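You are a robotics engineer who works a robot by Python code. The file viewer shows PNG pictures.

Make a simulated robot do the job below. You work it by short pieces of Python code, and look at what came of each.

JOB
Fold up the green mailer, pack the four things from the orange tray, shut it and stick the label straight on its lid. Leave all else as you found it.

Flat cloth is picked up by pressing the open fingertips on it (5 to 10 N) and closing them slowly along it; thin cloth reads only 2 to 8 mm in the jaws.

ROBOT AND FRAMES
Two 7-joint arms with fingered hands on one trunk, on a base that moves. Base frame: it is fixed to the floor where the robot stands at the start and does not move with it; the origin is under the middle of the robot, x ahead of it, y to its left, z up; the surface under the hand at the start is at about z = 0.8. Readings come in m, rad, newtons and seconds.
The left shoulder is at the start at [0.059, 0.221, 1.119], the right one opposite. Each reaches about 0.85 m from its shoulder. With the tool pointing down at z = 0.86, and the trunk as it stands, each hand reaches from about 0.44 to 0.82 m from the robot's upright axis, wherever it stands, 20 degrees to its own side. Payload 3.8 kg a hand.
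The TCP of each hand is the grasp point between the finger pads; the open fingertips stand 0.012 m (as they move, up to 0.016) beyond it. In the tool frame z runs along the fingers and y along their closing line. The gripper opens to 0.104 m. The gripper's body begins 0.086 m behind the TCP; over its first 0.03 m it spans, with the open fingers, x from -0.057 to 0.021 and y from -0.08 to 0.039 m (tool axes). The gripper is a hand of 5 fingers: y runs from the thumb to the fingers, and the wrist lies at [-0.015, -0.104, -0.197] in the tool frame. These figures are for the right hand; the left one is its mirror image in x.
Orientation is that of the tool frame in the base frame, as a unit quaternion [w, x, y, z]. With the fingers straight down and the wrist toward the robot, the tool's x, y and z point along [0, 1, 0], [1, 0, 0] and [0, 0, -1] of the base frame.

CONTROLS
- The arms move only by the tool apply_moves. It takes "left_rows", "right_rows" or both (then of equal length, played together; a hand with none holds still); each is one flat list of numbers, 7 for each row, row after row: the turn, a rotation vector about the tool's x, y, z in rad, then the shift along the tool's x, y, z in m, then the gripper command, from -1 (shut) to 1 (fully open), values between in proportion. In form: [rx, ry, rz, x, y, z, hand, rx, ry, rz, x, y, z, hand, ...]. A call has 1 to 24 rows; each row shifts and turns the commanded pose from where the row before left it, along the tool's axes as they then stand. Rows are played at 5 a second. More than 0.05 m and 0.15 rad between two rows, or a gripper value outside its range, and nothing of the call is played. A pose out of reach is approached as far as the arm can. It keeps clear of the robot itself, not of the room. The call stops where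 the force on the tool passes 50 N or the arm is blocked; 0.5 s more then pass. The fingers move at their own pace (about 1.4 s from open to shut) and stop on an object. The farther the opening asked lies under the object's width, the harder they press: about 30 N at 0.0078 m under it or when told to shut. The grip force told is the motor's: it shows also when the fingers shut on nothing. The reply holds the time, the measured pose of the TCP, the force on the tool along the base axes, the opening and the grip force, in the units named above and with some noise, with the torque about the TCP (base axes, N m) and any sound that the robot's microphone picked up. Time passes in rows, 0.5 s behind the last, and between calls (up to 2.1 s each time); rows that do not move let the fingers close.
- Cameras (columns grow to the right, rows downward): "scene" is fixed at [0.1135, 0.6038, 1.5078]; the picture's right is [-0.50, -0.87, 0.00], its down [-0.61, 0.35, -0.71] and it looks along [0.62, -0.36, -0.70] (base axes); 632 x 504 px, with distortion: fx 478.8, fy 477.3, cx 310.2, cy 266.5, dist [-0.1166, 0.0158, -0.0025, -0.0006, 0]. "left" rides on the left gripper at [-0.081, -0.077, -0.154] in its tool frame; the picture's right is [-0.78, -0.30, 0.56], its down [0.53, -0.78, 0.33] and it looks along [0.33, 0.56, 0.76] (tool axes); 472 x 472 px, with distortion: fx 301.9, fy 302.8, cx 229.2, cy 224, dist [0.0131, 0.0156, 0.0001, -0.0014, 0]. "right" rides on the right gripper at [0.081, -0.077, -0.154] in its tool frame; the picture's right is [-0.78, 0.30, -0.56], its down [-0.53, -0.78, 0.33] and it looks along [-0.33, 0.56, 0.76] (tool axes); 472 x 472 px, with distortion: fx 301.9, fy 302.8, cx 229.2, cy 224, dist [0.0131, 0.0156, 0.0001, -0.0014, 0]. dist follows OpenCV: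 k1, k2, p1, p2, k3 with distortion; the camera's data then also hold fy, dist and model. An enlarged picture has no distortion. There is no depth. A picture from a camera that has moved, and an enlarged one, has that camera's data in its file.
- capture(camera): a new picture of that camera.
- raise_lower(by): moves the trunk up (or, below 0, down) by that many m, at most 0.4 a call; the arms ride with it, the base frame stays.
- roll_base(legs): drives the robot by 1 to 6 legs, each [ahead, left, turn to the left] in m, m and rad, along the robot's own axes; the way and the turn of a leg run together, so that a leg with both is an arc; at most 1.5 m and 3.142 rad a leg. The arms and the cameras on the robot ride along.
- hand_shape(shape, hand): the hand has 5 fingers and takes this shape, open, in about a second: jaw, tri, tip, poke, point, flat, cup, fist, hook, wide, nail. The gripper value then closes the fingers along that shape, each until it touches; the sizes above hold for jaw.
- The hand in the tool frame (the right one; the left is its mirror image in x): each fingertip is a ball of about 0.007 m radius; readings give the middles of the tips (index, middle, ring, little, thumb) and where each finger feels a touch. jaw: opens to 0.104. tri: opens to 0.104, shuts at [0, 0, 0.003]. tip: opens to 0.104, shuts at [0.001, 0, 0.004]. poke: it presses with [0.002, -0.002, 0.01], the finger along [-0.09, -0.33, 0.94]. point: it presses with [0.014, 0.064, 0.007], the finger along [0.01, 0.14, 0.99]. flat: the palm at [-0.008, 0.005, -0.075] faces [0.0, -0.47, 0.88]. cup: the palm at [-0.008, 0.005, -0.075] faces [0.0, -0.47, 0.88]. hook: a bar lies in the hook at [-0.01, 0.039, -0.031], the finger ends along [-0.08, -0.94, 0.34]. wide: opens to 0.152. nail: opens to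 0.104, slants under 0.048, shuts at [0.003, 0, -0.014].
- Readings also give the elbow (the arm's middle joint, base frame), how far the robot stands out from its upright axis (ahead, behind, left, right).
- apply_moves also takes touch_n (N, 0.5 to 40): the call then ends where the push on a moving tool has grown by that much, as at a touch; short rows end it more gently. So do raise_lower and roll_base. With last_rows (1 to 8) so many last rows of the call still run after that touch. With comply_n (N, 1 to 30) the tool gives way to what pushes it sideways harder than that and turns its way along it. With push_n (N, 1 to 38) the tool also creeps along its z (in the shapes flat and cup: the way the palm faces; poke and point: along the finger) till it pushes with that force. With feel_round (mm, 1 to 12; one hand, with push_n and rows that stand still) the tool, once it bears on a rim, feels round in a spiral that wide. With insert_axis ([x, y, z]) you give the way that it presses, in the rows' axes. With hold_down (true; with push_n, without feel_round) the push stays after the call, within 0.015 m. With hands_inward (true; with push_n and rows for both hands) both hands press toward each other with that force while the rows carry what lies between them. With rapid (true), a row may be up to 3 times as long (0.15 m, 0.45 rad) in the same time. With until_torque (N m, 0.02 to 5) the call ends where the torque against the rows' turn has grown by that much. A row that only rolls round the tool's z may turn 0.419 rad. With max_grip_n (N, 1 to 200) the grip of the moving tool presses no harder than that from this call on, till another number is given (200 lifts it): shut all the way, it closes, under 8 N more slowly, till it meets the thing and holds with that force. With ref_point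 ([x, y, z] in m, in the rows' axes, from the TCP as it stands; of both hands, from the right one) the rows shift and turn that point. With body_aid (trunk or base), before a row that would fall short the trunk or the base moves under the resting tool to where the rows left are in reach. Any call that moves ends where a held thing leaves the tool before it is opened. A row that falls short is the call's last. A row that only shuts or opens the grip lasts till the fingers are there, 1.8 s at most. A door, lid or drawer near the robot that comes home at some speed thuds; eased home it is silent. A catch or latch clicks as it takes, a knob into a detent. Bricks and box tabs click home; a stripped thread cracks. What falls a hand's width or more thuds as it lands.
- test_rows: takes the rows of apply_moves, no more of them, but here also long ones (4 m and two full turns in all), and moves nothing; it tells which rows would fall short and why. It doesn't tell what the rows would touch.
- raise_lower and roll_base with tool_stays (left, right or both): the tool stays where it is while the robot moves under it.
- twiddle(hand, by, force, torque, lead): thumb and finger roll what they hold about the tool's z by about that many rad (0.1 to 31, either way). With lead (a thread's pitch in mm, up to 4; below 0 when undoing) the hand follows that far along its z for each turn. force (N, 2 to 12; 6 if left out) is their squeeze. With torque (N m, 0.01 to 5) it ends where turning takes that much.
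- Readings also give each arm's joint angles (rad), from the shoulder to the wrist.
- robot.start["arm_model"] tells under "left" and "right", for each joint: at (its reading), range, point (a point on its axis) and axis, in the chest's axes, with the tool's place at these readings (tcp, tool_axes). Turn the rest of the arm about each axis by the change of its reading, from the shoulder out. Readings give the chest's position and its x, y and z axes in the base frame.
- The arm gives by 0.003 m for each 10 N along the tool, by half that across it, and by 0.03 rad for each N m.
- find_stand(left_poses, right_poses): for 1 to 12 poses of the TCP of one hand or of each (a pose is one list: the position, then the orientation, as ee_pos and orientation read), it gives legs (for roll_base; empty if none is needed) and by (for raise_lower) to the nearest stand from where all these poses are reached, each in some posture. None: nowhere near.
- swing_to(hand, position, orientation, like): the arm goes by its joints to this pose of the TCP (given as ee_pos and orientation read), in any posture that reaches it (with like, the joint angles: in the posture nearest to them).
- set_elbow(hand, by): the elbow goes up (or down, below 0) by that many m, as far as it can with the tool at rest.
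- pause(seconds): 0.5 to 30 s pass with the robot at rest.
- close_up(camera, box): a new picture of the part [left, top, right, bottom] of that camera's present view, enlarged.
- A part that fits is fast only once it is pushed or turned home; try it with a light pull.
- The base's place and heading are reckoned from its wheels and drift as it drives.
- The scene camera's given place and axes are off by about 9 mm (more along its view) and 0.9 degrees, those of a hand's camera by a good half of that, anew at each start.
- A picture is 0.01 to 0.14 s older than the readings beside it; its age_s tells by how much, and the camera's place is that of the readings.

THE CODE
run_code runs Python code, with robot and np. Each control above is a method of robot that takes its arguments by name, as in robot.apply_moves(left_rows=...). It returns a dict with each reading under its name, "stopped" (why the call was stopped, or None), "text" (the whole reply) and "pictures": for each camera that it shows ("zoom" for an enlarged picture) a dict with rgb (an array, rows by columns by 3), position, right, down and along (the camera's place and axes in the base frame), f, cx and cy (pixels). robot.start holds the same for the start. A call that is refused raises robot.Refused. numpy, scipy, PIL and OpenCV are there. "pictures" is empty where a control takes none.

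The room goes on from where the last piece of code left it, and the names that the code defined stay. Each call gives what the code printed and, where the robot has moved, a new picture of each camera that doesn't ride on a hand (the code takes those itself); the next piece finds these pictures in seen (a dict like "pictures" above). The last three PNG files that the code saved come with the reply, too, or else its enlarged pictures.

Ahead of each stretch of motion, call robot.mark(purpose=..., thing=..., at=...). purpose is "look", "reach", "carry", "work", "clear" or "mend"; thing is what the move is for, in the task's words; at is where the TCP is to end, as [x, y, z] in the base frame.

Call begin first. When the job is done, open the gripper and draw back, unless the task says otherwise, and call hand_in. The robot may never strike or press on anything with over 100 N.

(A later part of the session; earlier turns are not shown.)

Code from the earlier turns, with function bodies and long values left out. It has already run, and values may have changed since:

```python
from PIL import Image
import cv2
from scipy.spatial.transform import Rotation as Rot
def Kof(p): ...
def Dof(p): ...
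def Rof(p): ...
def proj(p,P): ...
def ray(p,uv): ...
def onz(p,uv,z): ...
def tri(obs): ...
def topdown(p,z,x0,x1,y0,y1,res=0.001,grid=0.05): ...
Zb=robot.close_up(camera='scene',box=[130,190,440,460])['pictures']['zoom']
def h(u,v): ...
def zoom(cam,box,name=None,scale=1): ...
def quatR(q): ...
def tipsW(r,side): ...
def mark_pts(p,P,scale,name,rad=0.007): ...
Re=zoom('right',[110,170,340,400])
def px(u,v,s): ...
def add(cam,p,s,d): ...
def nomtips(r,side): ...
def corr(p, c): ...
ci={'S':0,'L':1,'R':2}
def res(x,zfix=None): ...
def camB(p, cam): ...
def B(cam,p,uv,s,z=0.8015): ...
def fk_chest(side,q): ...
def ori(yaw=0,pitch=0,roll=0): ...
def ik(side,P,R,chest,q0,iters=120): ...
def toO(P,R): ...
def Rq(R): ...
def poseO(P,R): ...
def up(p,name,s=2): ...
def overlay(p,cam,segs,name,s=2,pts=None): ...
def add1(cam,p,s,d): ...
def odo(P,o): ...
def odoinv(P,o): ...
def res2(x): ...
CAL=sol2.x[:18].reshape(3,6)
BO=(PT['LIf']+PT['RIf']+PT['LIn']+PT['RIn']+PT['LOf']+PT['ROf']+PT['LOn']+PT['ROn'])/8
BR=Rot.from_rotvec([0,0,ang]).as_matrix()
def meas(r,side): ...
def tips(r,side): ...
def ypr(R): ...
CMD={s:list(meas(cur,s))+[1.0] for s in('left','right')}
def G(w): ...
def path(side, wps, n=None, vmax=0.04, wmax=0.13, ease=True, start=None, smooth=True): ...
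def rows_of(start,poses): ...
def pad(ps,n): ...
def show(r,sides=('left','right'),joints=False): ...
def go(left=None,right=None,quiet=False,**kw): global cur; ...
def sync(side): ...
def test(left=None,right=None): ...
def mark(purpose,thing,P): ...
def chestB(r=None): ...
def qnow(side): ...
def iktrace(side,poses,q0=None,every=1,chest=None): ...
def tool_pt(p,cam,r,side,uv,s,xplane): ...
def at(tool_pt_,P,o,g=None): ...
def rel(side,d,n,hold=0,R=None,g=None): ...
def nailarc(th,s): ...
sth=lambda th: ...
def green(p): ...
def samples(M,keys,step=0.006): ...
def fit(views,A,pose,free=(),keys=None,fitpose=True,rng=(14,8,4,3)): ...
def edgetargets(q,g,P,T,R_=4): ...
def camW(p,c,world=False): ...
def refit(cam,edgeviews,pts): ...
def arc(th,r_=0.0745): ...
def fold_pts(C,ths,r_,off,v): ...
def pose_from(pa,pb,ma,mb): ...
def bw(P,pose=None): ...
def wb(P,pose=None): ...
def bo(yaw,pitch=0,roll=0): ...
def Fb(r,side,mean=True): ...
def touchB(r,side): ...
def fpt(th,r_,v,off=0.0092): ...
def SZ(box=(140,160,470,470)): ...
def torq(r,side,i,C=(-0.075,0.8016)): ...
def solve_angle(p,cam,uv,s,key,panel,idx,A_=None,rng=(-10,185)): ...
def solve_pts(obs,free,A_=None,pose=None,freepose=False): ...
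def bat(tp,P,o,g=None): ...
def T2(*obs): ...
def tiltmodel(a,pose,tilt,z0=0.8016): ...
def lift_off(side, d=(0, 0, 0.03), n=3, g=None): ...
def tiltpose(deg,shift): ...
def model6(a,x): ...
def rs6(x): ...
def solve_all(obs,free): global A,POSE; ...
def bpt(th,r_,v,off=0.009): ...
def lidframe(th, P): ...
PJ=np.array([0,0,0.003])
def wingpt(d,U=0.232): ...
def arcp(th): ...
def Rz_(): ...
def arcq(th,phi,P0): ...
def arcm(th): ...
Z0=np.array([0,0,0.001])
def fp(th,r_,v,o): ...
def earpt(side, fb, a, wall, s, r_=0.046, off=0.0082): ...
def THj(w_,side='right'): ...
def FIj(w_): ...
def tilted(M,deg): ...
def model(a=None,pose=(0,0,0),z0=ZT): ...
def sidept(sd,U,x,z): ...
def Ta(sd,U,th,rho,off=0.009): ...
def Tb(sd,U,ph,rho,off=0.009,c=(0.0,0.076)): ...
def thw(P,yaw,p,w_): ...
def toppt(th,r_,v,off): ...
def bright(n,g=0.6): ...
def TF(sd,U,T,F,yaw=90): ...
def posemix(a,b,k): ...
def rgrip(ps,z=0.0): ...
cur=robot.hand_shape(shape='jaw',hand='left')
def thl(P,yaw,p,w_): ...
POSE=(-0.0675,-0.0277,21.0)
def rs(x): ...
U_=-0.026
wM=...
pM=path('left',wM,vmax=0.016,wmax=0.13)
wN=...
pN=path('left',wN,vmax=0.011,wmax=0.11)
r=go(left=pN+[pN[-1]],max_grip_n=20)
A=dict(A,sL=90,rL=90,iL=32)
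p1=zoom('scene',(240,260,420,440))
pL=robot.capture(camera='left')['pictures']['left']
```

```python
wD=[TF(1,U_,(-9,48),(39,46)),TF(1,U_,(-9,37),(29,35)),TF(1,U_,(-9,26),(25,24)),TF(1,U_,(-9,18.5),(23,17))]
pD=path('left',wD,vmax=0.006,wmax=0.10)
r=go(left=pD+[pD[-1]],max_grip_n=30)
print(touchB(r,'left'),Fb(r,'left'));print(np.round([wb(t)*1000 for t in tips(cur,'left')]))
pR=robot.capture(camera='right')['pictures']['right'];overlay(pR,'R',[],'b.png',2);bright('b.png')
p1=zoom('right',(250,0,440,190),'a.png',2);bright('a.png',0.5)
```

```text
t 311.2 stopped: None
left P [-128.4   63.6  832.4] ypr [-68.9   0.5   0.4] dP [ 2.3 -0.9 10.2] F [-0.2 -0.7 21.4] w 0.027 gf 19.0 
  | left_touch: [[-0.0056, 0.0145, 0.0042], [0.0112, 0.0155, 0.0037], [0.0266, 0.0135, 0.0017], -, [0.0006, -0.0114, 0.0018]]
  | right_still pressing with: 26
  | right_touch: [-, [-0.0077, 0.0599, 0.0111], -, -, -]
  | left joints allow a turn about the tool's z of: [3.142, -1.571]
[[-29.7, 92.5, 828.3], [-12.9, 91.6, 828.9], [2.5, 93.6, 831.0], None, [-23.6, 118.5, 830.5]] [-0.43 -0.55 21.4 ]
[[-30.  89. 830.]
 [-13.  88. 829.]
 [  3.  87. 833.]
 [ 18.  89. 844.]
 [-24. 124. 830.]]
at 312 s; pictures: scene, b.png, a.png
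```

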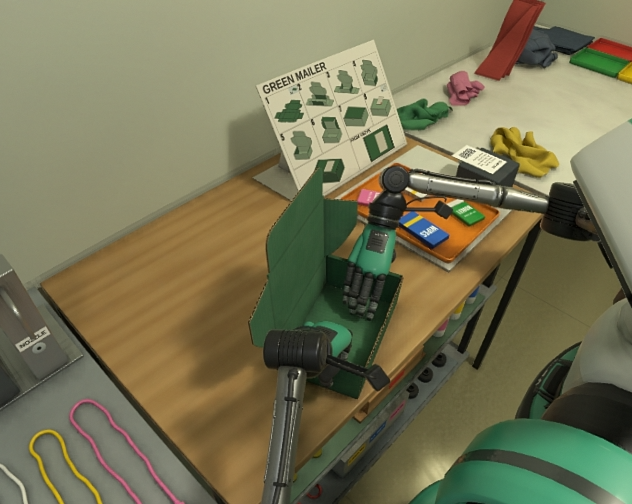

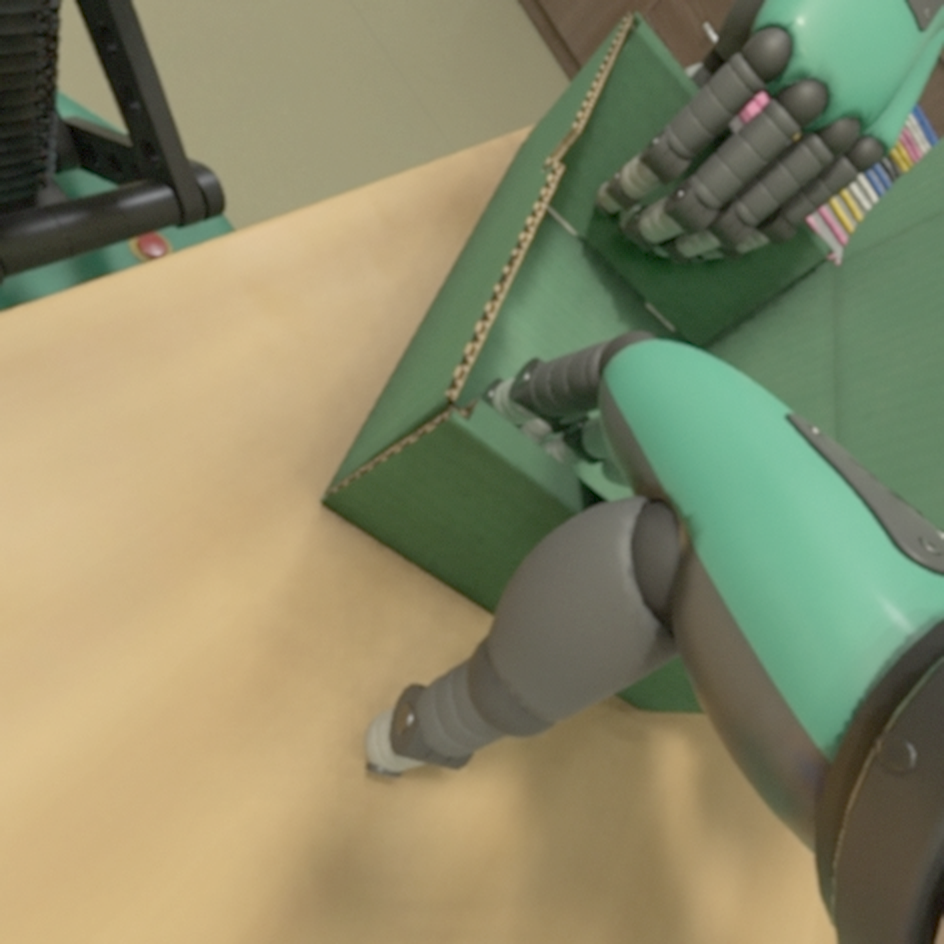

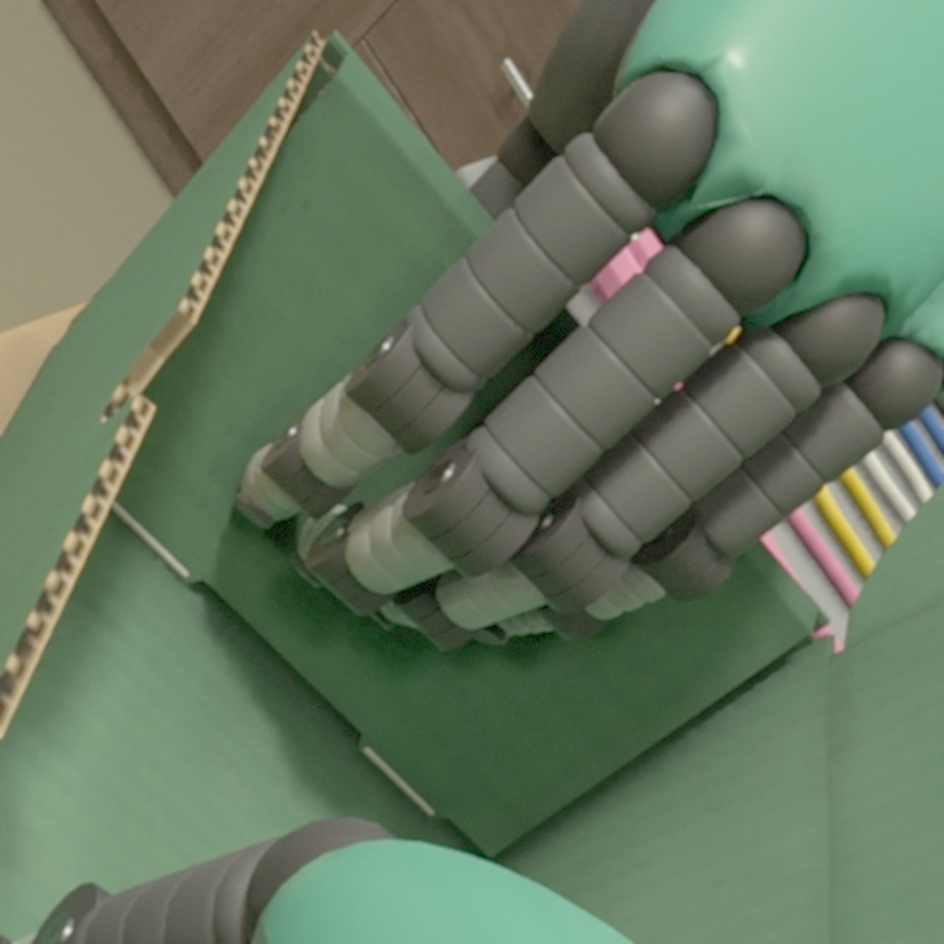

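```python
Pm,Rm=meas(cur,'left');P_,R_,g_=CMD['left']
gq=bat(PJ,sidept(1,U_,0.0055,0.0295),(-90,0,0),-1)
pE=path('left',[(P_+np.array([0,0,0.0105]),R_,g_),gq],n=4,ease=False)
r=go(left=pE+[pE[-1]]*3,max_grip_n=200)
print(touchB(r,'left'),Fb(r,'left'));print(np.round([wb(t)*1000 for t in tips(cur,'left')]))
p1=zoom('right',(250,0,440,190),'a.png',2);bright('a.png',0.5)
```

```text
t 313.4 stopped: None
left P [-130.1   65.9  834.8] ypr [-68.9   0.1   0.1] dP [ 1.4 -0.6  1.1] F [ 2.1 -1.9  2. ] w 0.02 gf 30.1 
  | left_mean force: [2.6, -1.66, 1.93]
  | left_touch: [[-0.0052, 0.0131, 0.0046], [0.0108, 0.0142, 0.0049], [0.0274, 0.0128, 0.0009], -, [-0.0005, -0.0094, 0.0014]]
  | right_mean force: [1.6, -4.79, 26.29]
  | right_still pressing with: 26
  | right_touch: [-, [-0.007, 0.06, 0.0108], -, -, -]
  | left joints allow a turn about the tool's z of: [3.142, -1.571]
[[-30.0, 96.6, 830.2], [-14.0, 95.6, 829.9], [2.6, 97.0, 834.0], None, [-25.4, 119.2, 833.4]] [ 1.04 -2.9   1.93]
[[-31.  93. 832.]
 [-14.  93. 832.]
 [  2.  92. 835.]
 [ 17.  93. 847.]
 [-25. 124. 832.]]
at 313 s; pictures: scene, a.png
```

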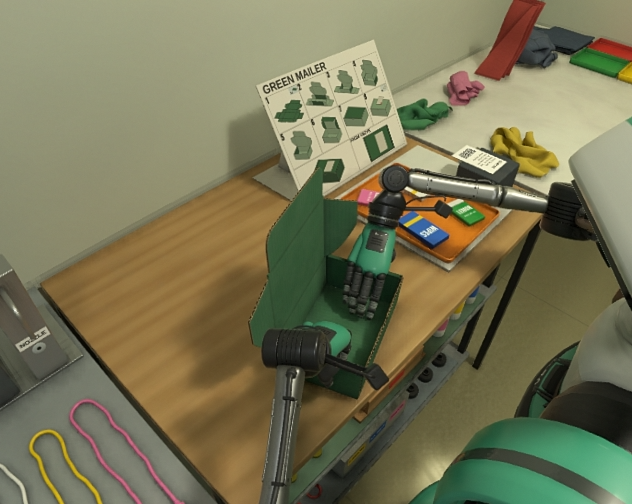

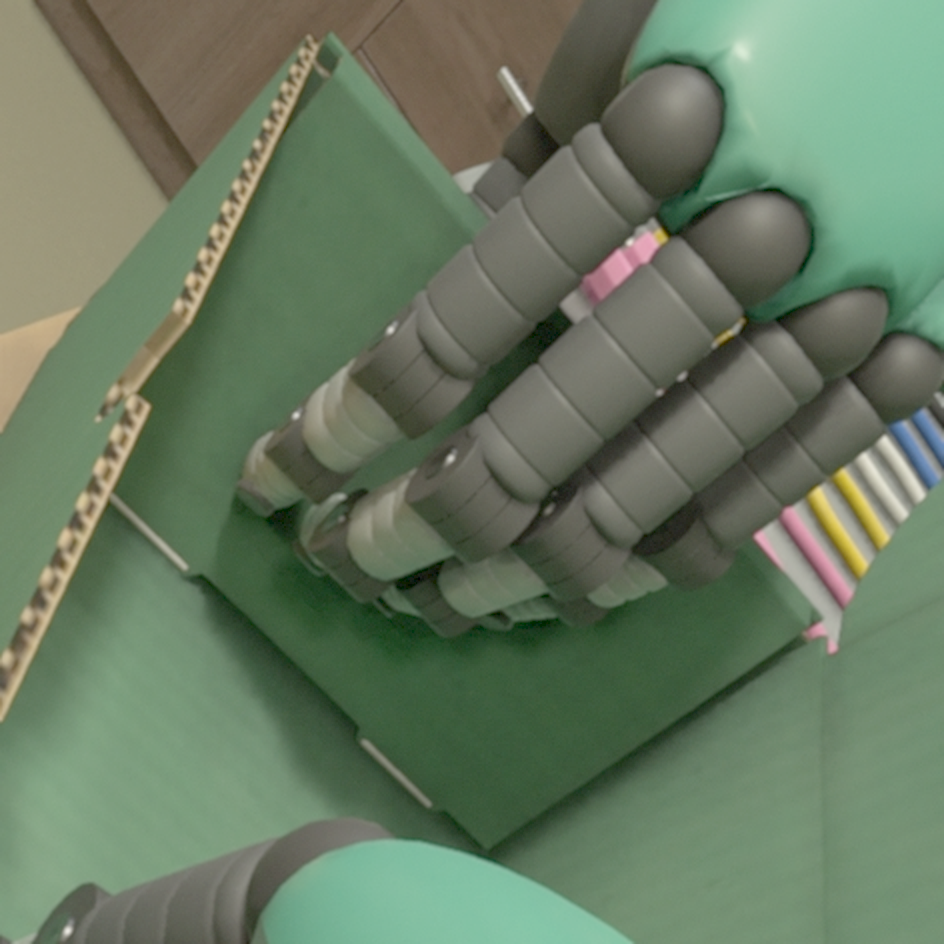

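```python
sync('left');P_,R_,_=CMD['left']
thp=np.array(cur['left_fingertips'][4]);Tw=P_+R_@thp
g1=at(thp,Tw,bo(-90,7,0),-1)
r=go(left=path('left',[g1],n=3,ease=False)+[list(g1)]*2)
print(touchB(r,'left'),Fb(r,'left'));print(np.round([wb(t)*1000 for t in tips(cur,'left')]))
p1=zoom('right',(250,0,440,190),'a.png',2);bright('a.png',0.5)
```

```text
t 314.9 stopped: None
left P [-132.2   71.4  833.8] ypr [-69.3   6.3   0. ] dP [-1.9  5.2 -2.7] F [-2.9  6.5 -0.2] w 0.0118 gf 30.6 
  | left_mean force: [-4.09, 5.93, 0.2]
  | left_touch: [[-0.0035, 0.0054, 0.0018], [0.0107, 0.006, 0.0008], [0.0266, 0.0065, -0.0022], [0.0428, 0.0074, -0.0131], [0.0012, -0.0043, 0.0012]]
  | right_mean force: [0.98, -5.74, 25.92]
  | right_still pressing with: 26
  | right_touch: [-, [-0.0078, 0.0599, 0.0109], -, -, -]
  | left joints allow a turn about the tool's z of: [3.142, -1.92]
[[-28.4, 110.1, 832.6], [-14.2, 109.6, 833.7], [1.7, 109.3, 836.7], [17.9, 109.5, 847.7], [-23.6, 119.8, 832.1]] [0.39 7.19 0.2 ]
[[-29. 106. 833.]
 [-14. 105. 833.]
 [  2. 103. 836.]
 [ 18. 106. 847.]
 [-25. 124. 831.]]
at 315 s; pictures: scene, a.png
```

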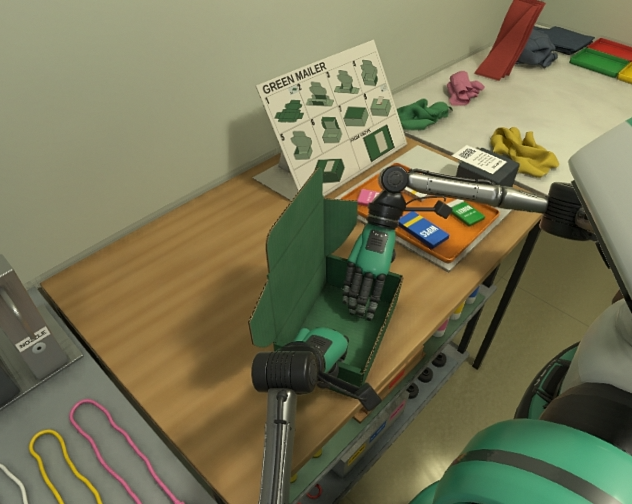

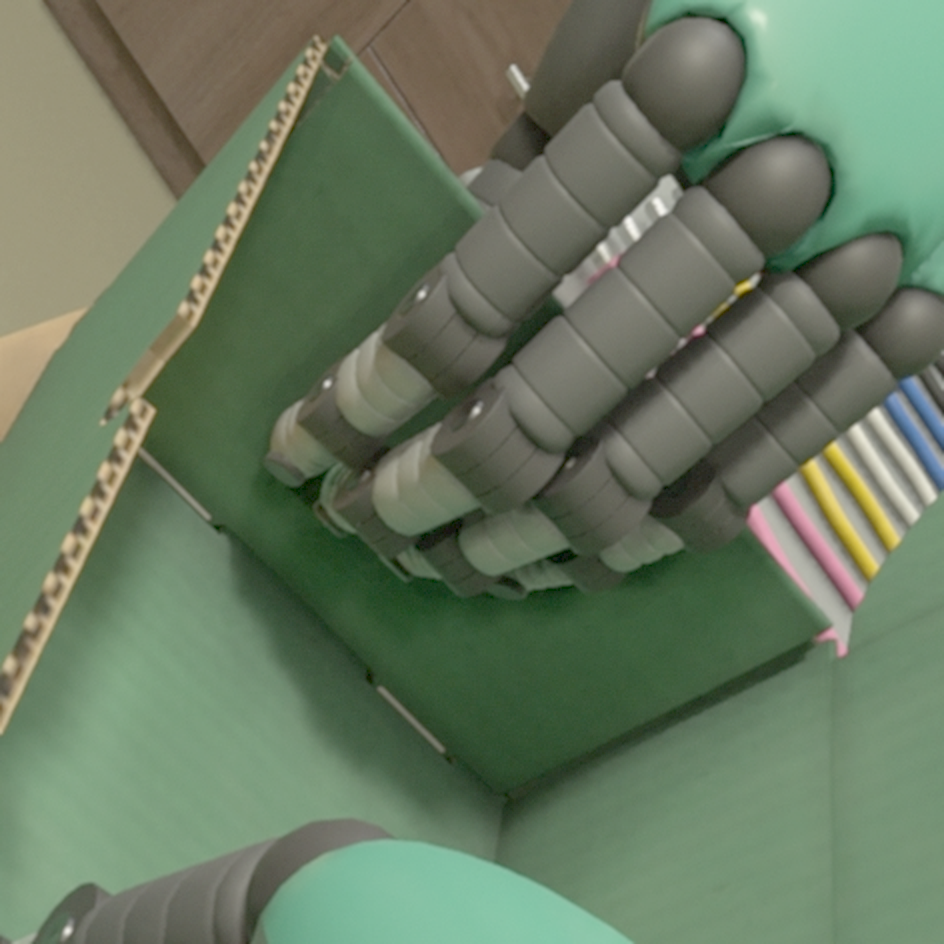

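```python
Pm,Rm=meas(cur,'left');pj=Pm+Rm@PJ
g2=at(PJ,pj+np.array([0,0,-0.003]),bo(-90,-5,0),-1)
r=go(left=path('left',[g2],n=4,ease=False)+[list(g2)]*2)
print(touchB(r,'left'),Fb(r,'left'));print(np.round([wb(t)*1000 for t in tips(cur,'left')]))
p1=zoom('right',(250,0,440,190),'a.png',2);bright('a.png',0.5)
p2=zoom('scene',(300,240,420,330),'b.png',2);bright('b.png',0.5)
```

```text
t 316.6 stopped: None
left P [-132.6   71.5  833.3] ypr [-69.5  -4.7  -0.1] dP [-0.7  0.7  2.5] F [-0.5 -0.9  6.1] w 0.0117 gf 30.7 
  | left_mean force: [-0.39, -0.41, 7.19]
  | left_touch: [[-0.0032, 0.006, 0.0026], [0.011, 0.0062, 0.0015], [0.0265, 0.0056, 0.0002], -, [0.0009, -0.0029, 0.0002]]
  | right_mean force: [2.11, -6.14, 26.3]
  | right_still pressing with: 26
  | right_touch: [-, [-0.0079, 0.06, 0.0106], -, -, -]
  | left joints allow a turn about the tool's z of: [3.142, -1.396]
  | heard: click, click
[[-28.5, 110.3, 830.2], [-14.3, 109.8, 831.3], [1.2, 110.2, 832.6], None, [-24.3, 118.9, 833.3]] [-0.56 -0.09  7.19]
[[-29. 106. 831.]
 [-13. 105. 830.]
 [  1. 104. 833.]
 [ 18. 104. 844.]
 [-26. 125. 832.]]
at 317 s; pictures: scene, a.png, b.png
```

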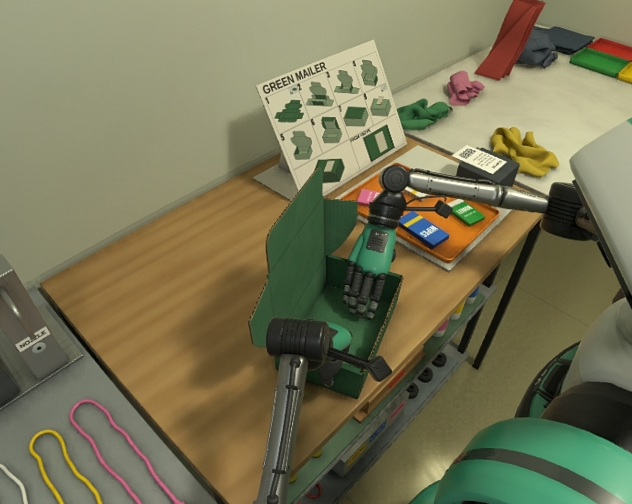

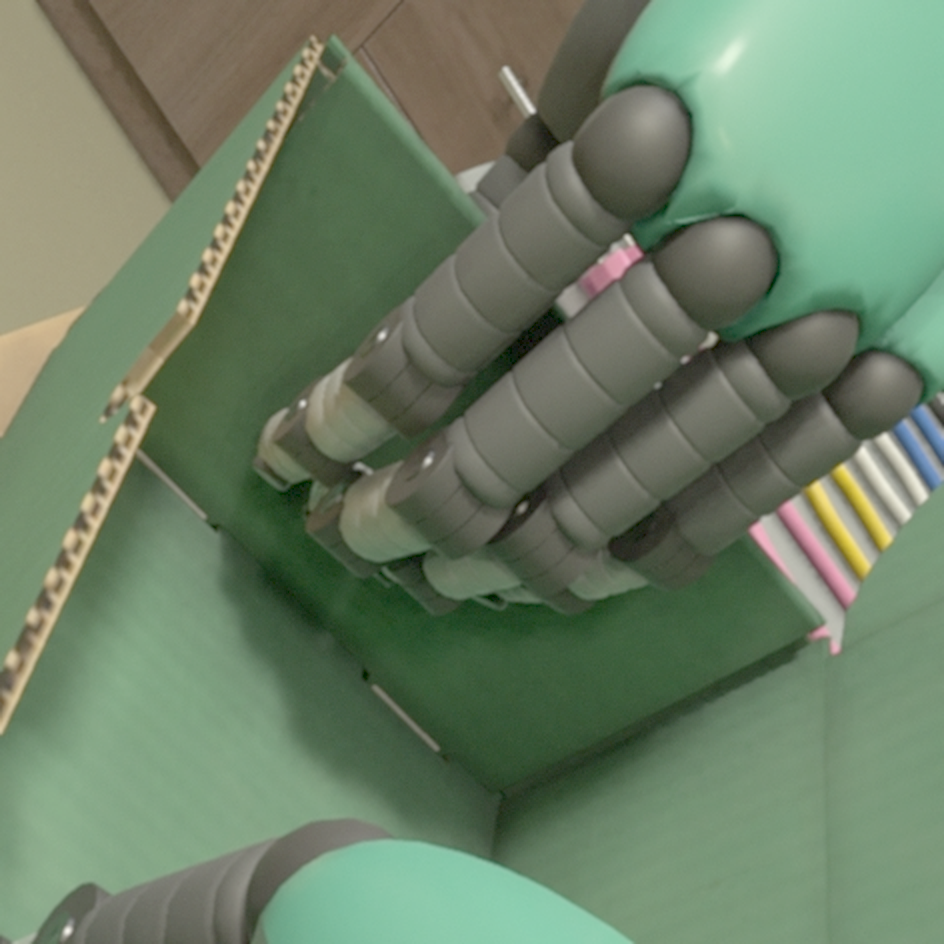

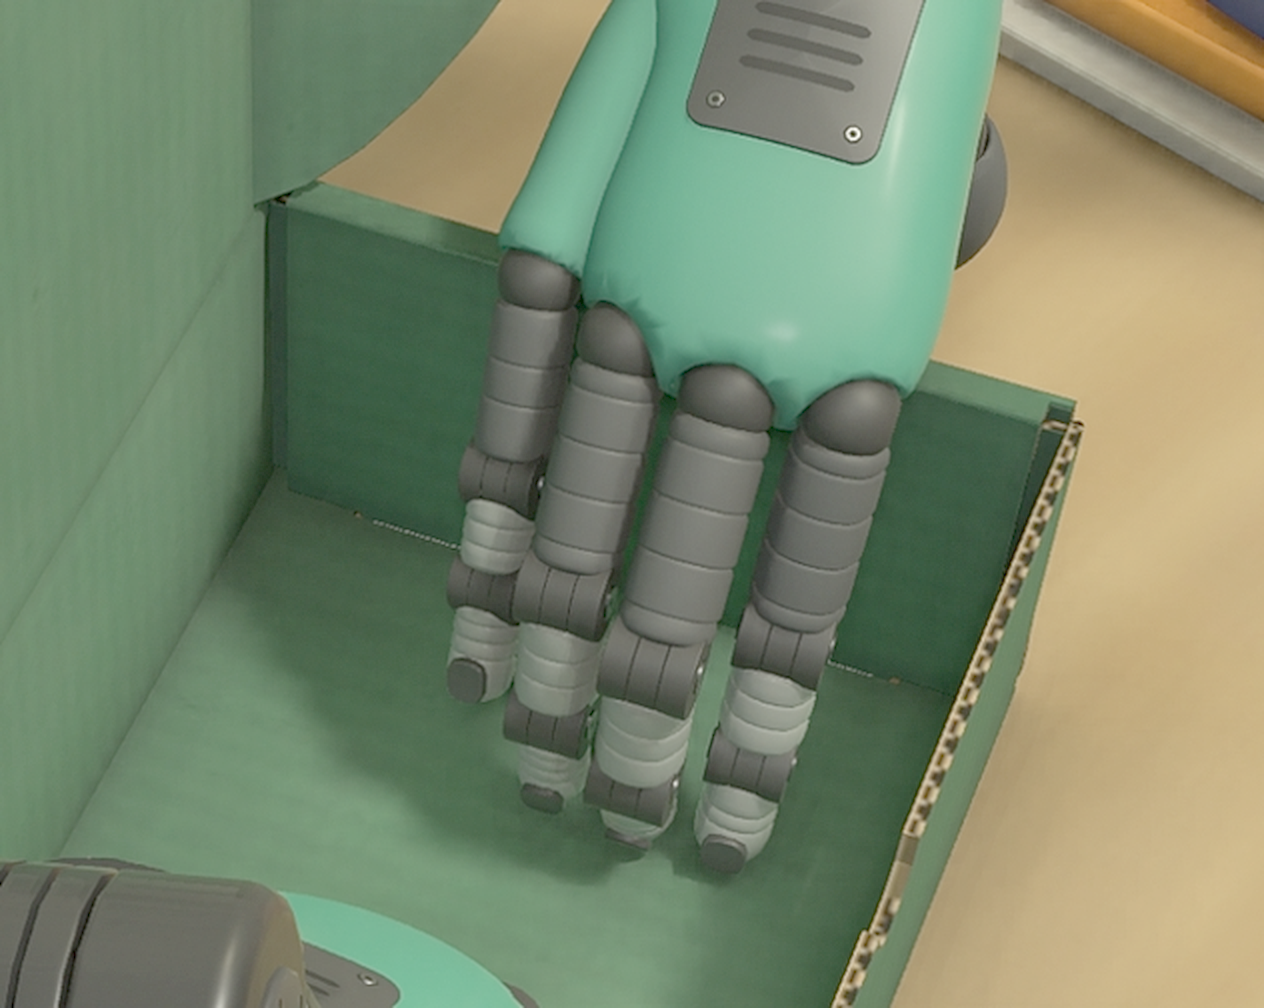

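```python
A=dict(A,sL=90,rL=90,iL=90,front=90,back=90,eFL=90,eBL=90,eFR=90,eBR=90)
pT1=zoom('scene',(345,150,505,277),'a.png',2)
pD1=zoom('scene',(440,130,540,210),'b.png',2)
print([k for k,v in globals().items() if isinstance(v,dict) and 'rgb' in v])
print(list(robot.start['pictures'].keys()))
```

```text
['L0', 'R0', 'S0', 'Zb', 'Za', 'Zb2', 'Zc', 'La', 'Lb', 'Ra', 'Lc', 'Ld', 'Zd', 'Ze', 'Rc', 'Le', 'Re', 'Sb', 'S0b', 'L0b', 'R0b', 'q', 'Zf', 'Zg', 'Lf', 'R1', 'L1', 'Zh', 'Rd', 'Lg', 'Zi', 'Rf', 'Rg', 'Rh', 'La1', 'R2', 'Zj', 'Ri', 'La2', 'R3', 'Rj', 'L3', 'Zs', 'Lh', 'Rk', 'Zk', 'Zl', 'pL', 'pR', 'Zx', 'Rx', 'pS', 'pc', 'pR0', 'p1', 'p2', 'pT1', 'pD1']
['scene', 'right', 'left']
at 317 s; pictures: a.png, b.png
```

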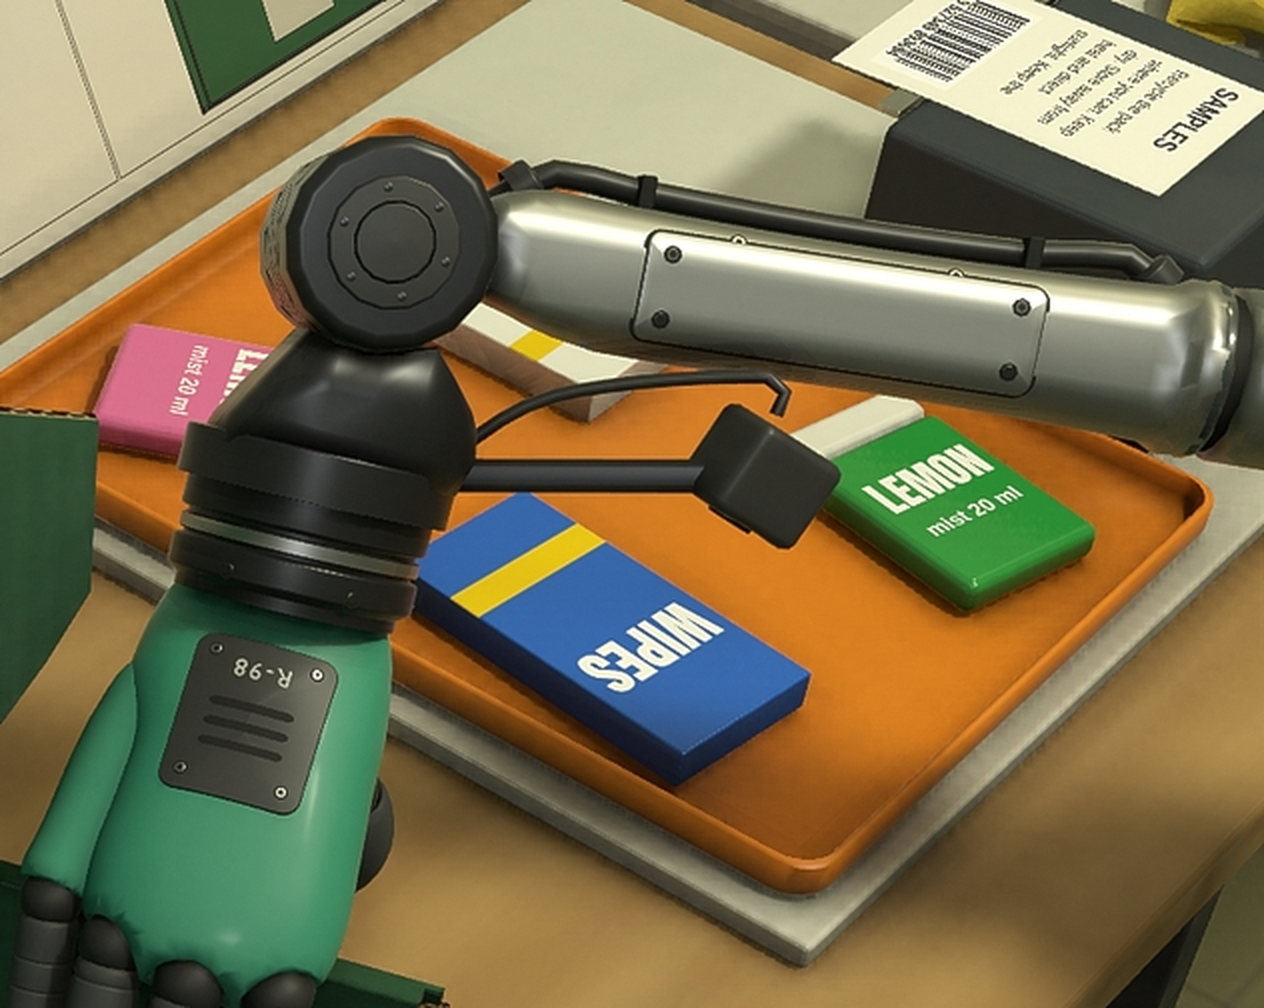

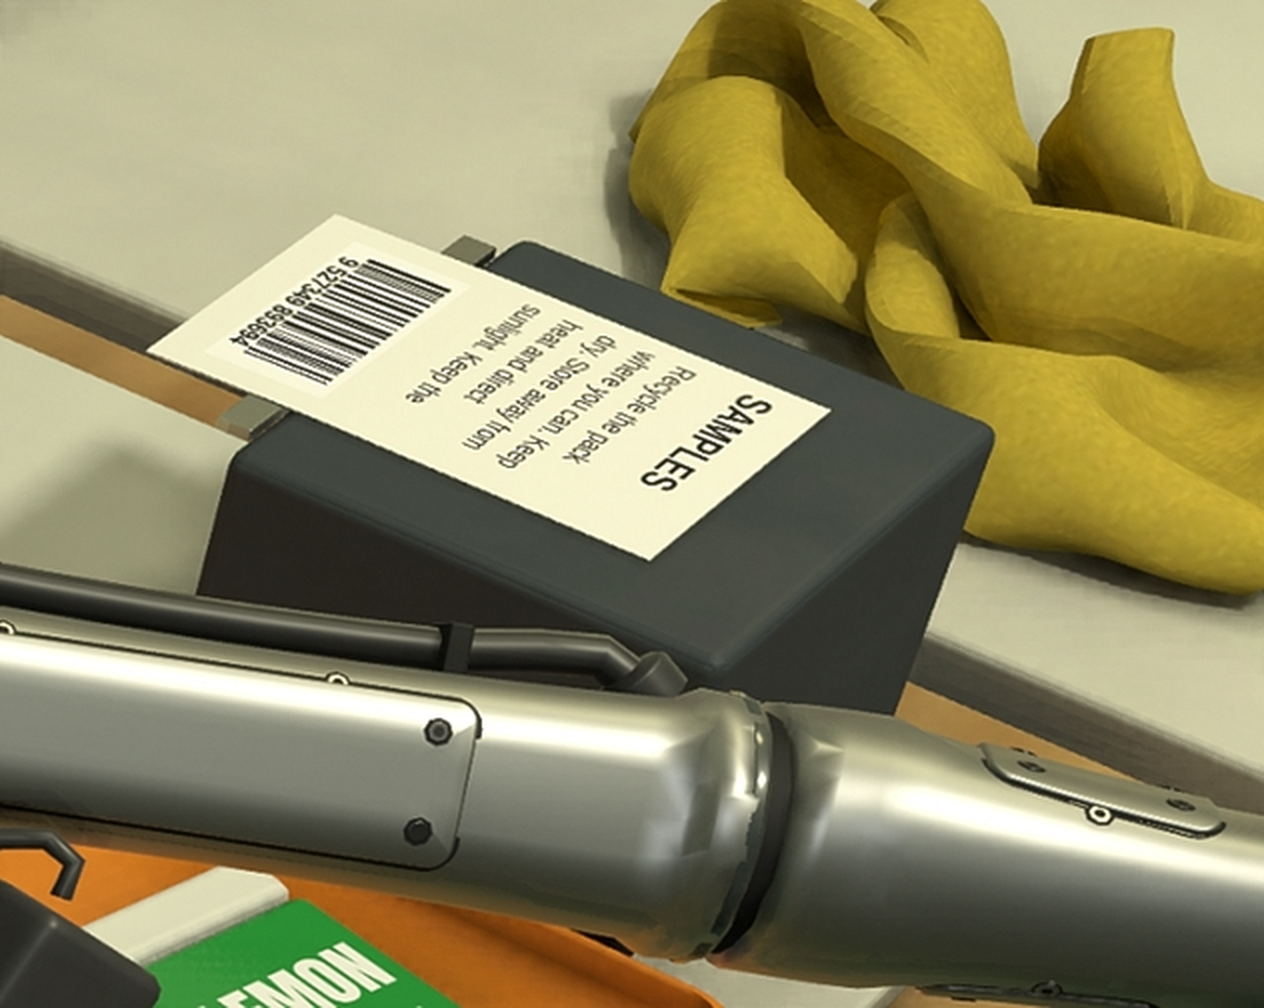

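```python
names=['R0','Zb','Za','Zb2','Zc','Ra','Zd','Ze','Rc','Re','Zf','Zg','R1','Rd','Rf','Rg','Rh','R2','Ri','R3']
ims=[]
for n in names:
    im=Image.fromarray(globals()[n]['rgb']).resize((316,270));a=np.array(im);cv2.putText(a,n,(5,20),0,0.7,(255,255,0),2);ims.append(a)
Image.fromarray(np.vstack([np.hstack(ims[i:i+5]) for i in range(0,20,5)])).save('a.png')
print(CAL,ci)
```

```text
[[-0.00299965 -0.00710919 -0.00458622 -0.01278032  0.00506278 -0.00962491]
 [ 0.00180883 -0.00547619  0.00421124 -0.00635465  0.00137352 -0.00129564]
 [-0.00908156 -0.00452529  0.01516642  0.00098556 -0.0005718  -0.00751895]] {'S': 0, 'L': 1, 'R': 2}
at 317 s; pictures: a.png
```

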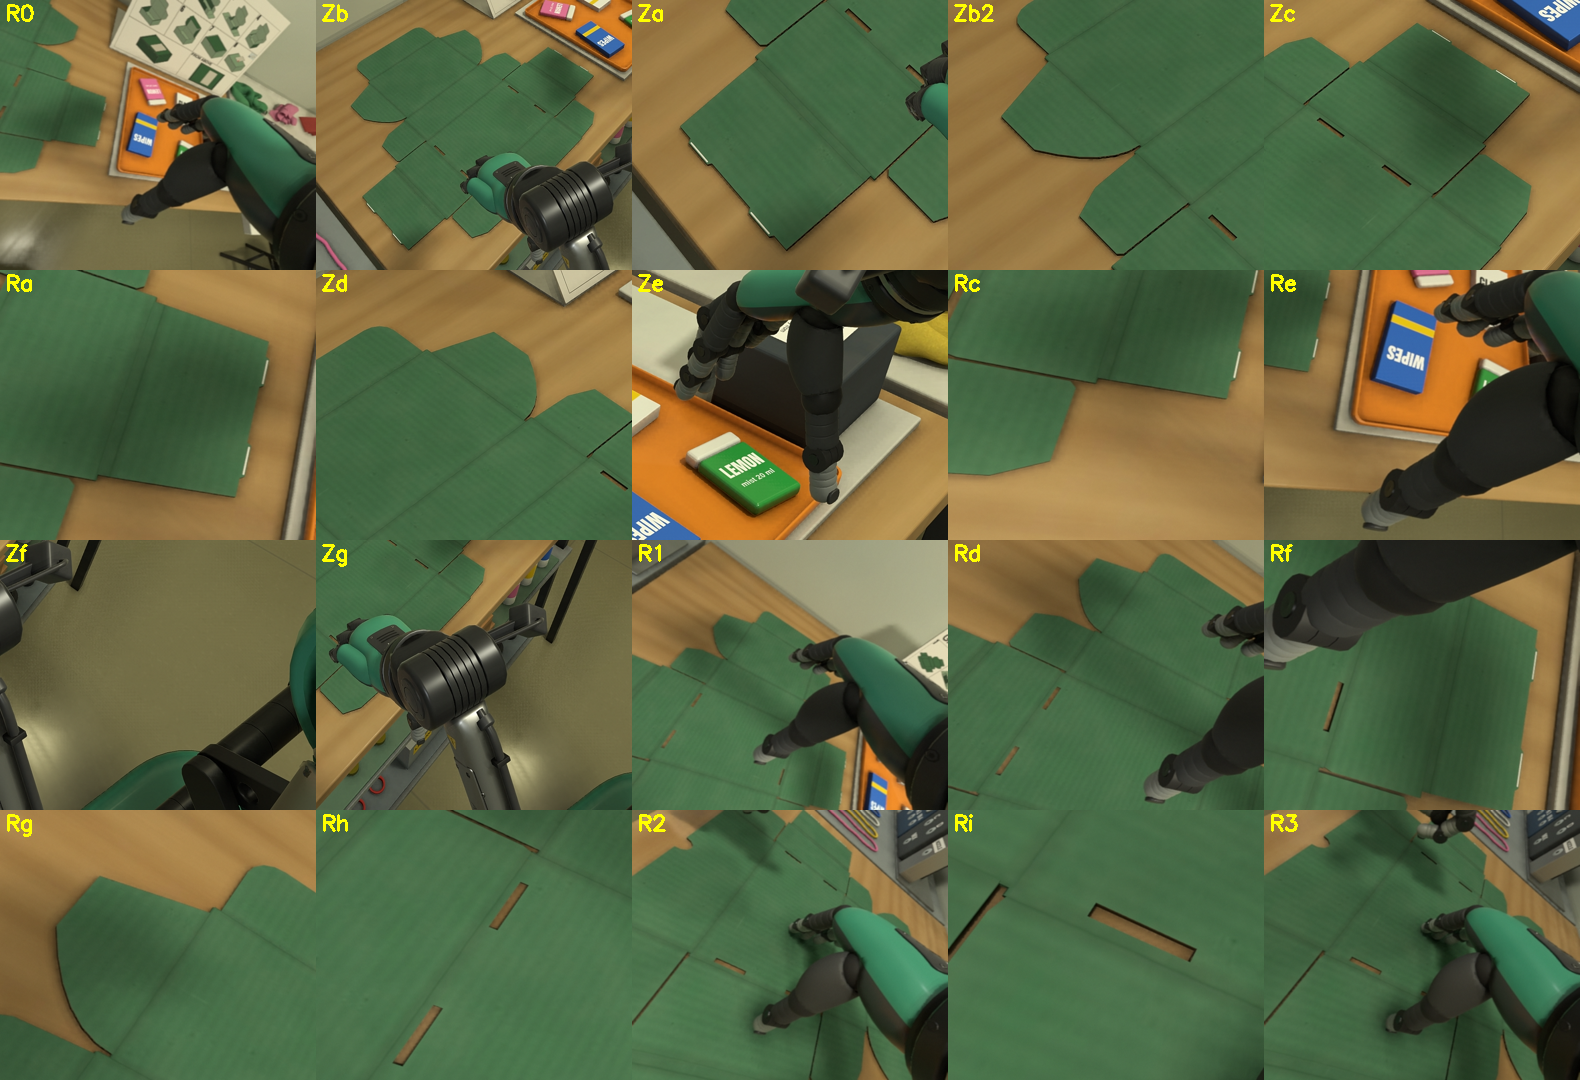

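```python
Image.fromarray(Re['rgb']).resize((944,944),Image.LANCZOS).save('a.png')
Image.fromarray(Zb['rgb'][0:150,380:632]).resize((252*5,150*5),Image.LANCZOS).save('b.png')
print(Zb['rgb'].shape)
```

```text
(504, 632, 3)
at 317 s; pictures: a.png, b.png
```

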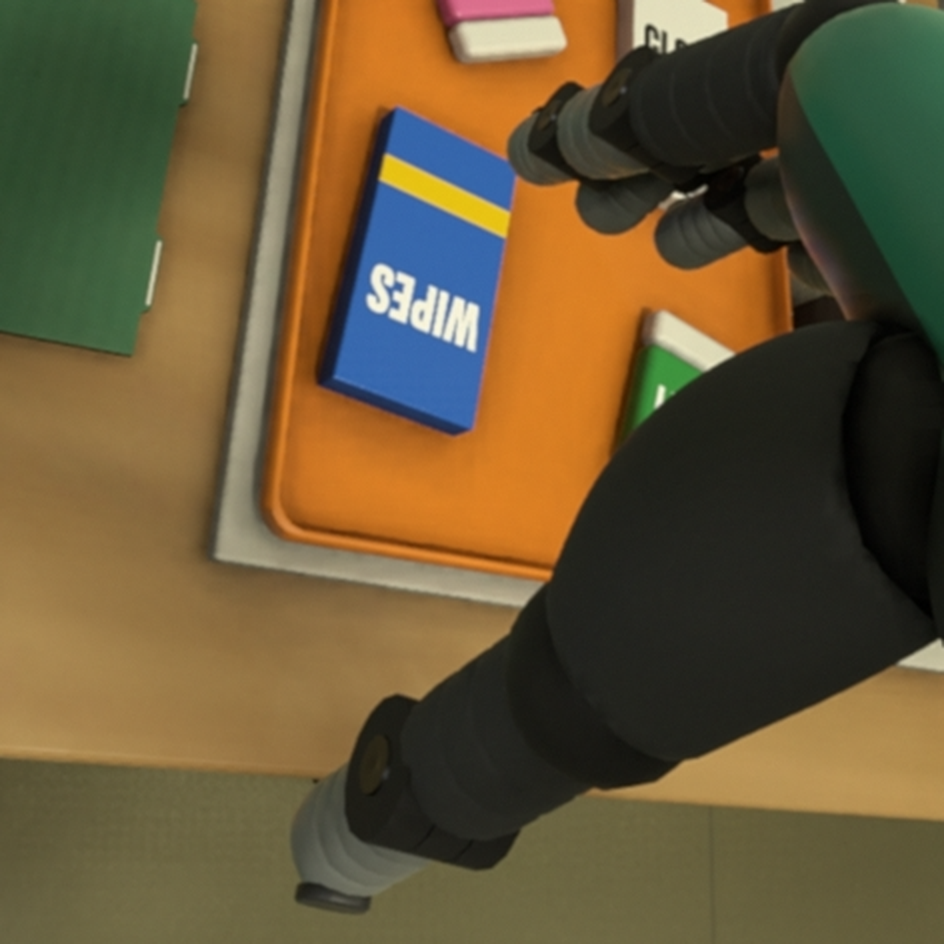

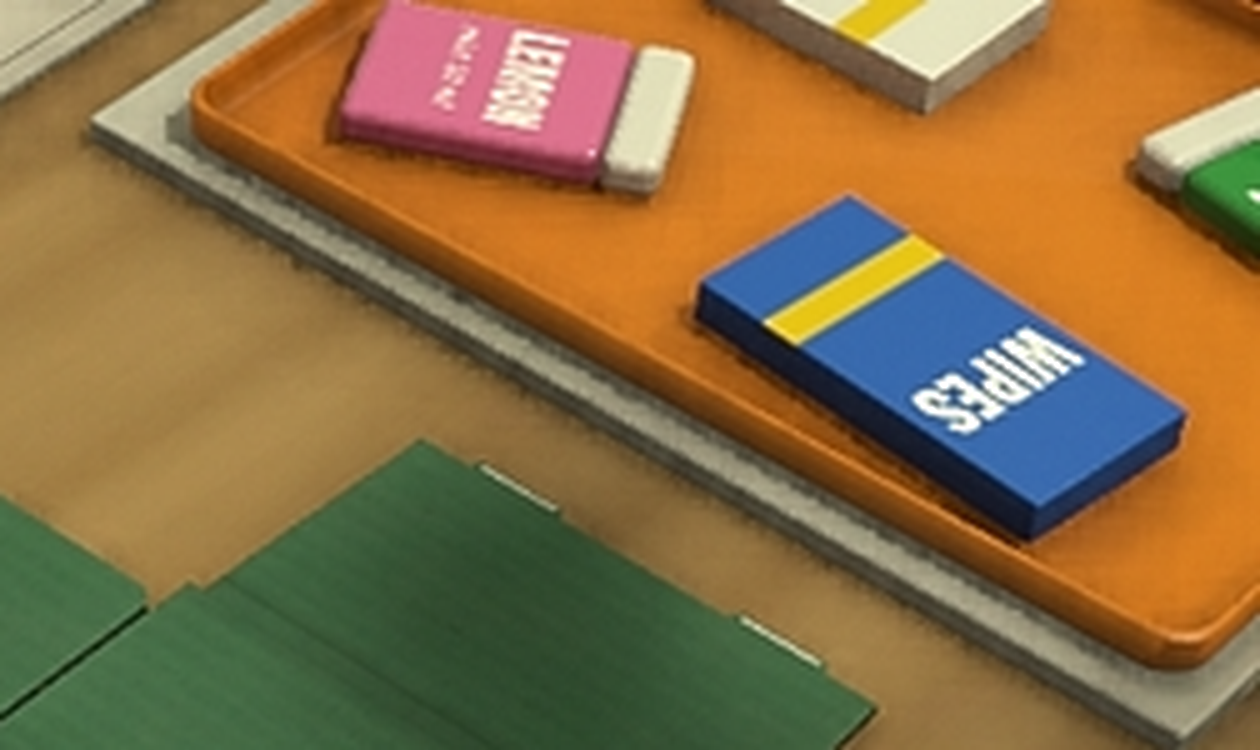

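```python
def camOld(p,cam):
    q=corr(p,CAL[ci[cam]]);q['position']=(q['position']-BO)@BR
    for k in('right','down','along'): q[k]=q[k]@BR
    return q
qS=camB(pT1,'S');qR=camOld(Re,'R')
for a,b in[((683,753),(333,375)),((811,674),(472,425)),((678,784),(318,384))]:
    X,e=tri([(qS,px(*a,2)),(qR,px(*b,2))]);print(np.round(X*1000,1),e)
qZ=camB(Zb,'S')
def zb(u,v): return np.array([(u+.5)/5-.5+380,(v+.5)/5-.5])
X,e=tri([(qZ,zb(700,287)),(qR,px(398,106,2))]);print(np.round(X*1000,1),e)
def oz(q,uv,z): return np.round(onz(q,uv,z)[0]*1000,1)
for z in(0.826,0.830):
    print(z,'wipes',[oz(qS,px(*a,2),z).tolist() for a in[(683,753),(811,674),(526,491)]],oz(qZ,zb(700,287),z))
    print('green',[oz(qS,px(*a,2),z).tolist() for a in[(968,586),(1097,527),(908,393)]])
    print('pink',[oz(qZ,zb(*a),z).tolist() for a in[(343,112),(392,0),(697,50),(660,172)]])
```

```text
[ -68.4 -329.3  826.3] [array([-0.1, -0.1]), array([-0. ,  0.1])]
[ -74.3 -385.   824.6] [array([-1.3, -0.6]), array([0.1, 1.2])]
[ -68.8 -329.6  814.8] [array([-0.5, -0.3]), array([-0. ,  0.4])]
[  42.2 -346.   821.2] [array([-0.2, -0.3]), array([-0.2,  0.5])]
0.826 wipes [[-68.3, -329.6, 826.0], [-75.9, -383.4, 826.0], [31.8, -396.9, 826.0]] [  38.5 -340.5  826. ]
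green [[-87.7, -449.2, 826.0], [-101.1, -500.2, 826.0], [-25.3, -519.7, 826.0]]
pink [[149.6, -334.4, 826.0], [172.2, -382.0, 826.0], [99.0, -420.7, 826.0], [74.1, -371.3, 826.0]]
0.83 wipes [[-70.3, -325.4, 830.0], [-77.8, -378.8, 830.0], [29.3, -392.2, 830.0]] [  35.9 -336.2  830. ]
green [[-89.6, -444.2, 830.0], [-102.9, -494.9, 830.0], [-27.5, -514.3, 830.0]]
pink [[146.4, -330.1, 830.0], [168.9, -377.5, 830.0], [96.0, -415.9, 830.0], [71.3, -366.8, 830.0]]
at 317 s; pictures: none, as the robot has not moved
```

```python
Pm,Rm=meas(cur,'right');P_,R_,g_=CMD['right']
CMD['right']=[np.array([Pm[0]-0.001,Pm[1]-0.001,Pm[2]-0.017]),R_,g_]
WIP=np.array([-0.0186,-0.3633]);yW=-6.3
def pickpose(c,yaw,dx,z,w_,roll=0):
    R=ori(yaw,0,roll);P=np.array([c[0],c[1],z])+ori(yaw,0,0)[:,0]*dx;return (P,R,G(w_))
gW=pickpose(WIP,90+yW,0.005,0.868,0.072)
pr1=path('right',[bat(Z0,(-0.036,-0.111,0.86),(92,-2,0),g_),bat(Z0,(-0.043,-0.125,0.902),(88,0,0),g_),bat(Z0,(-0.058,-0.21,0.907),(78,0,0),G(0.085))])
pr2=path('right',[bat(Z0,(-0.072,-0.29,0.895),(67,0,0),G(0.075)),gW],start=pr1[-1],n=8)
Pl,Rl=meas(cur,'left');pj=Pl+Rl@PJ
gl=at(PJ,pj+np.array([0.066,0.008,0.0005]),(ypr(Rl)[0]-5,0,0),-1)
pl=path('left',[gl],n=8)
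prr=path('right',[bat(Z0,(-0.036,-0.111,0.86),(92,-2,0),g_),bat(Z0,(-0.043,-0.125,0.902),(88,0,0),g_),bat(Z0,(-0.058,-0.21,0.907),(78,0,0),G(0.085)),bat(Z0,(-0.072,-0.29,0.895),(67,0,0),G(0.075)),gW],n=14)
pll=[CMD['left']]*7+pl
for p in prr: print(np.round(wb(p[0])*1000),end=' ')
test(pll,prr)
mark('reach','WIPES pack',pickpose(WIP,90+yW,0.005,0.827,0.072)[0])
r=go(pll,prr);sync('right');sync('left')
pS=zoom('scene',(170,90,520,440))
A,POSE=fit([(pS,'S')],A,(-0.018,-0.024,12),free=('back',),keys=['wL','tuck','wR','lid','front','sR'],rng=(24,16,8,4,3))
overlay(pS,'S',model(A,POSE).values(),'a.png',1.7)
pR=robot.capture(camera='right')['pictures']['right']
def rect(c,yaw,L,W_,z):
    R=Rot.from_euler('z',yaw,degrees=True);return R.apply([[a*L/2,b*W_/2,0] for a,b in((1,1),(1,-1),(-1,-1),(-1,1),(1,1))])+np.array([c[0],c[1],z])
GRN=np.array([-0.0565,-0.4845]);yG=-14.5;PNK=np.array([0.1235,-0.377]);yP=27
overlay(pR,'R',[rect(WIP,yW,0.108,0.054,0.826),rect(PNK,yP,0.081,0.053,0.826),rect(GRN,yG,0.081,0.053,0.826)],'b.png',2,pts=tips(cur,'right'))
pT2=zoom('scene',(345,150,505,277),'c.png',2)
```

```text
[ -33. -110.  808.] [ -34. -110.  829.] [ -36. -111.  855.] [ -38. -115.  884.] [ -43. -126.  903.] [ -48. -145.  906.] [ -52. -174.  907.] [ -57. -204.  908.] [ -61. -230.  907.] [ -66. -256.  904.] [ -70. -281.  898.] [ -75. -304.  889.] [ -78. -321.  876.] [ -79. -329.  868.] every row is in reach
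left fingertips at the last pose, as now bent (base frame): [[0.521, 0.393, 0.83], [0.535, 0.4, 0.83], [0.548, 0.408, 0.833], [0.562, 0.417, 0.844], [0.515, 0.41, 0.831]]
right fingertips at the last pose, as now bent (base frame): [[0.673, 0.046, 0.869], [0.69, 0.051, 0.867], [0.705, 0.054, 0.87], [0.722, 0.054, 0.889], [0.7, -0.064, 0.87]]
t 319.9 stopped: None
left P [-66.   79.9 832.7] ypr [-74.6  -0.3  -0.5] dP [ 0.7  0.1 -1.1] F [-1.2  0.5  3. ] w 0.0118 gf 29.9 
right P [ -22.  -363.   872.6] ypr [84.1 -0.1 -0.2] dP [ 1.6 -0.3  4.6] F [-0.1  0.4 -0.2] w 0.0707 gf 0.1 
  | left_touch: [[-0.0033, 0.006, 0.0035], [0.0115, 0.0059, 0.0015], [0.0273, 0.0054, -0.0013], -, [0.0011, -0.003, 0.0004]]
  | left joints allow a turn about the tool's z of: [2.793, -1.745]
  | right joints allow a turn about the tool's z of: [4.014, -1.745]
pose [ -8.2 -22.1] 17.62 {'back': np.float64(88.7)} n [136] med 0.46
at 320 s; pictures: scene, a.png, b.png, c.png
```

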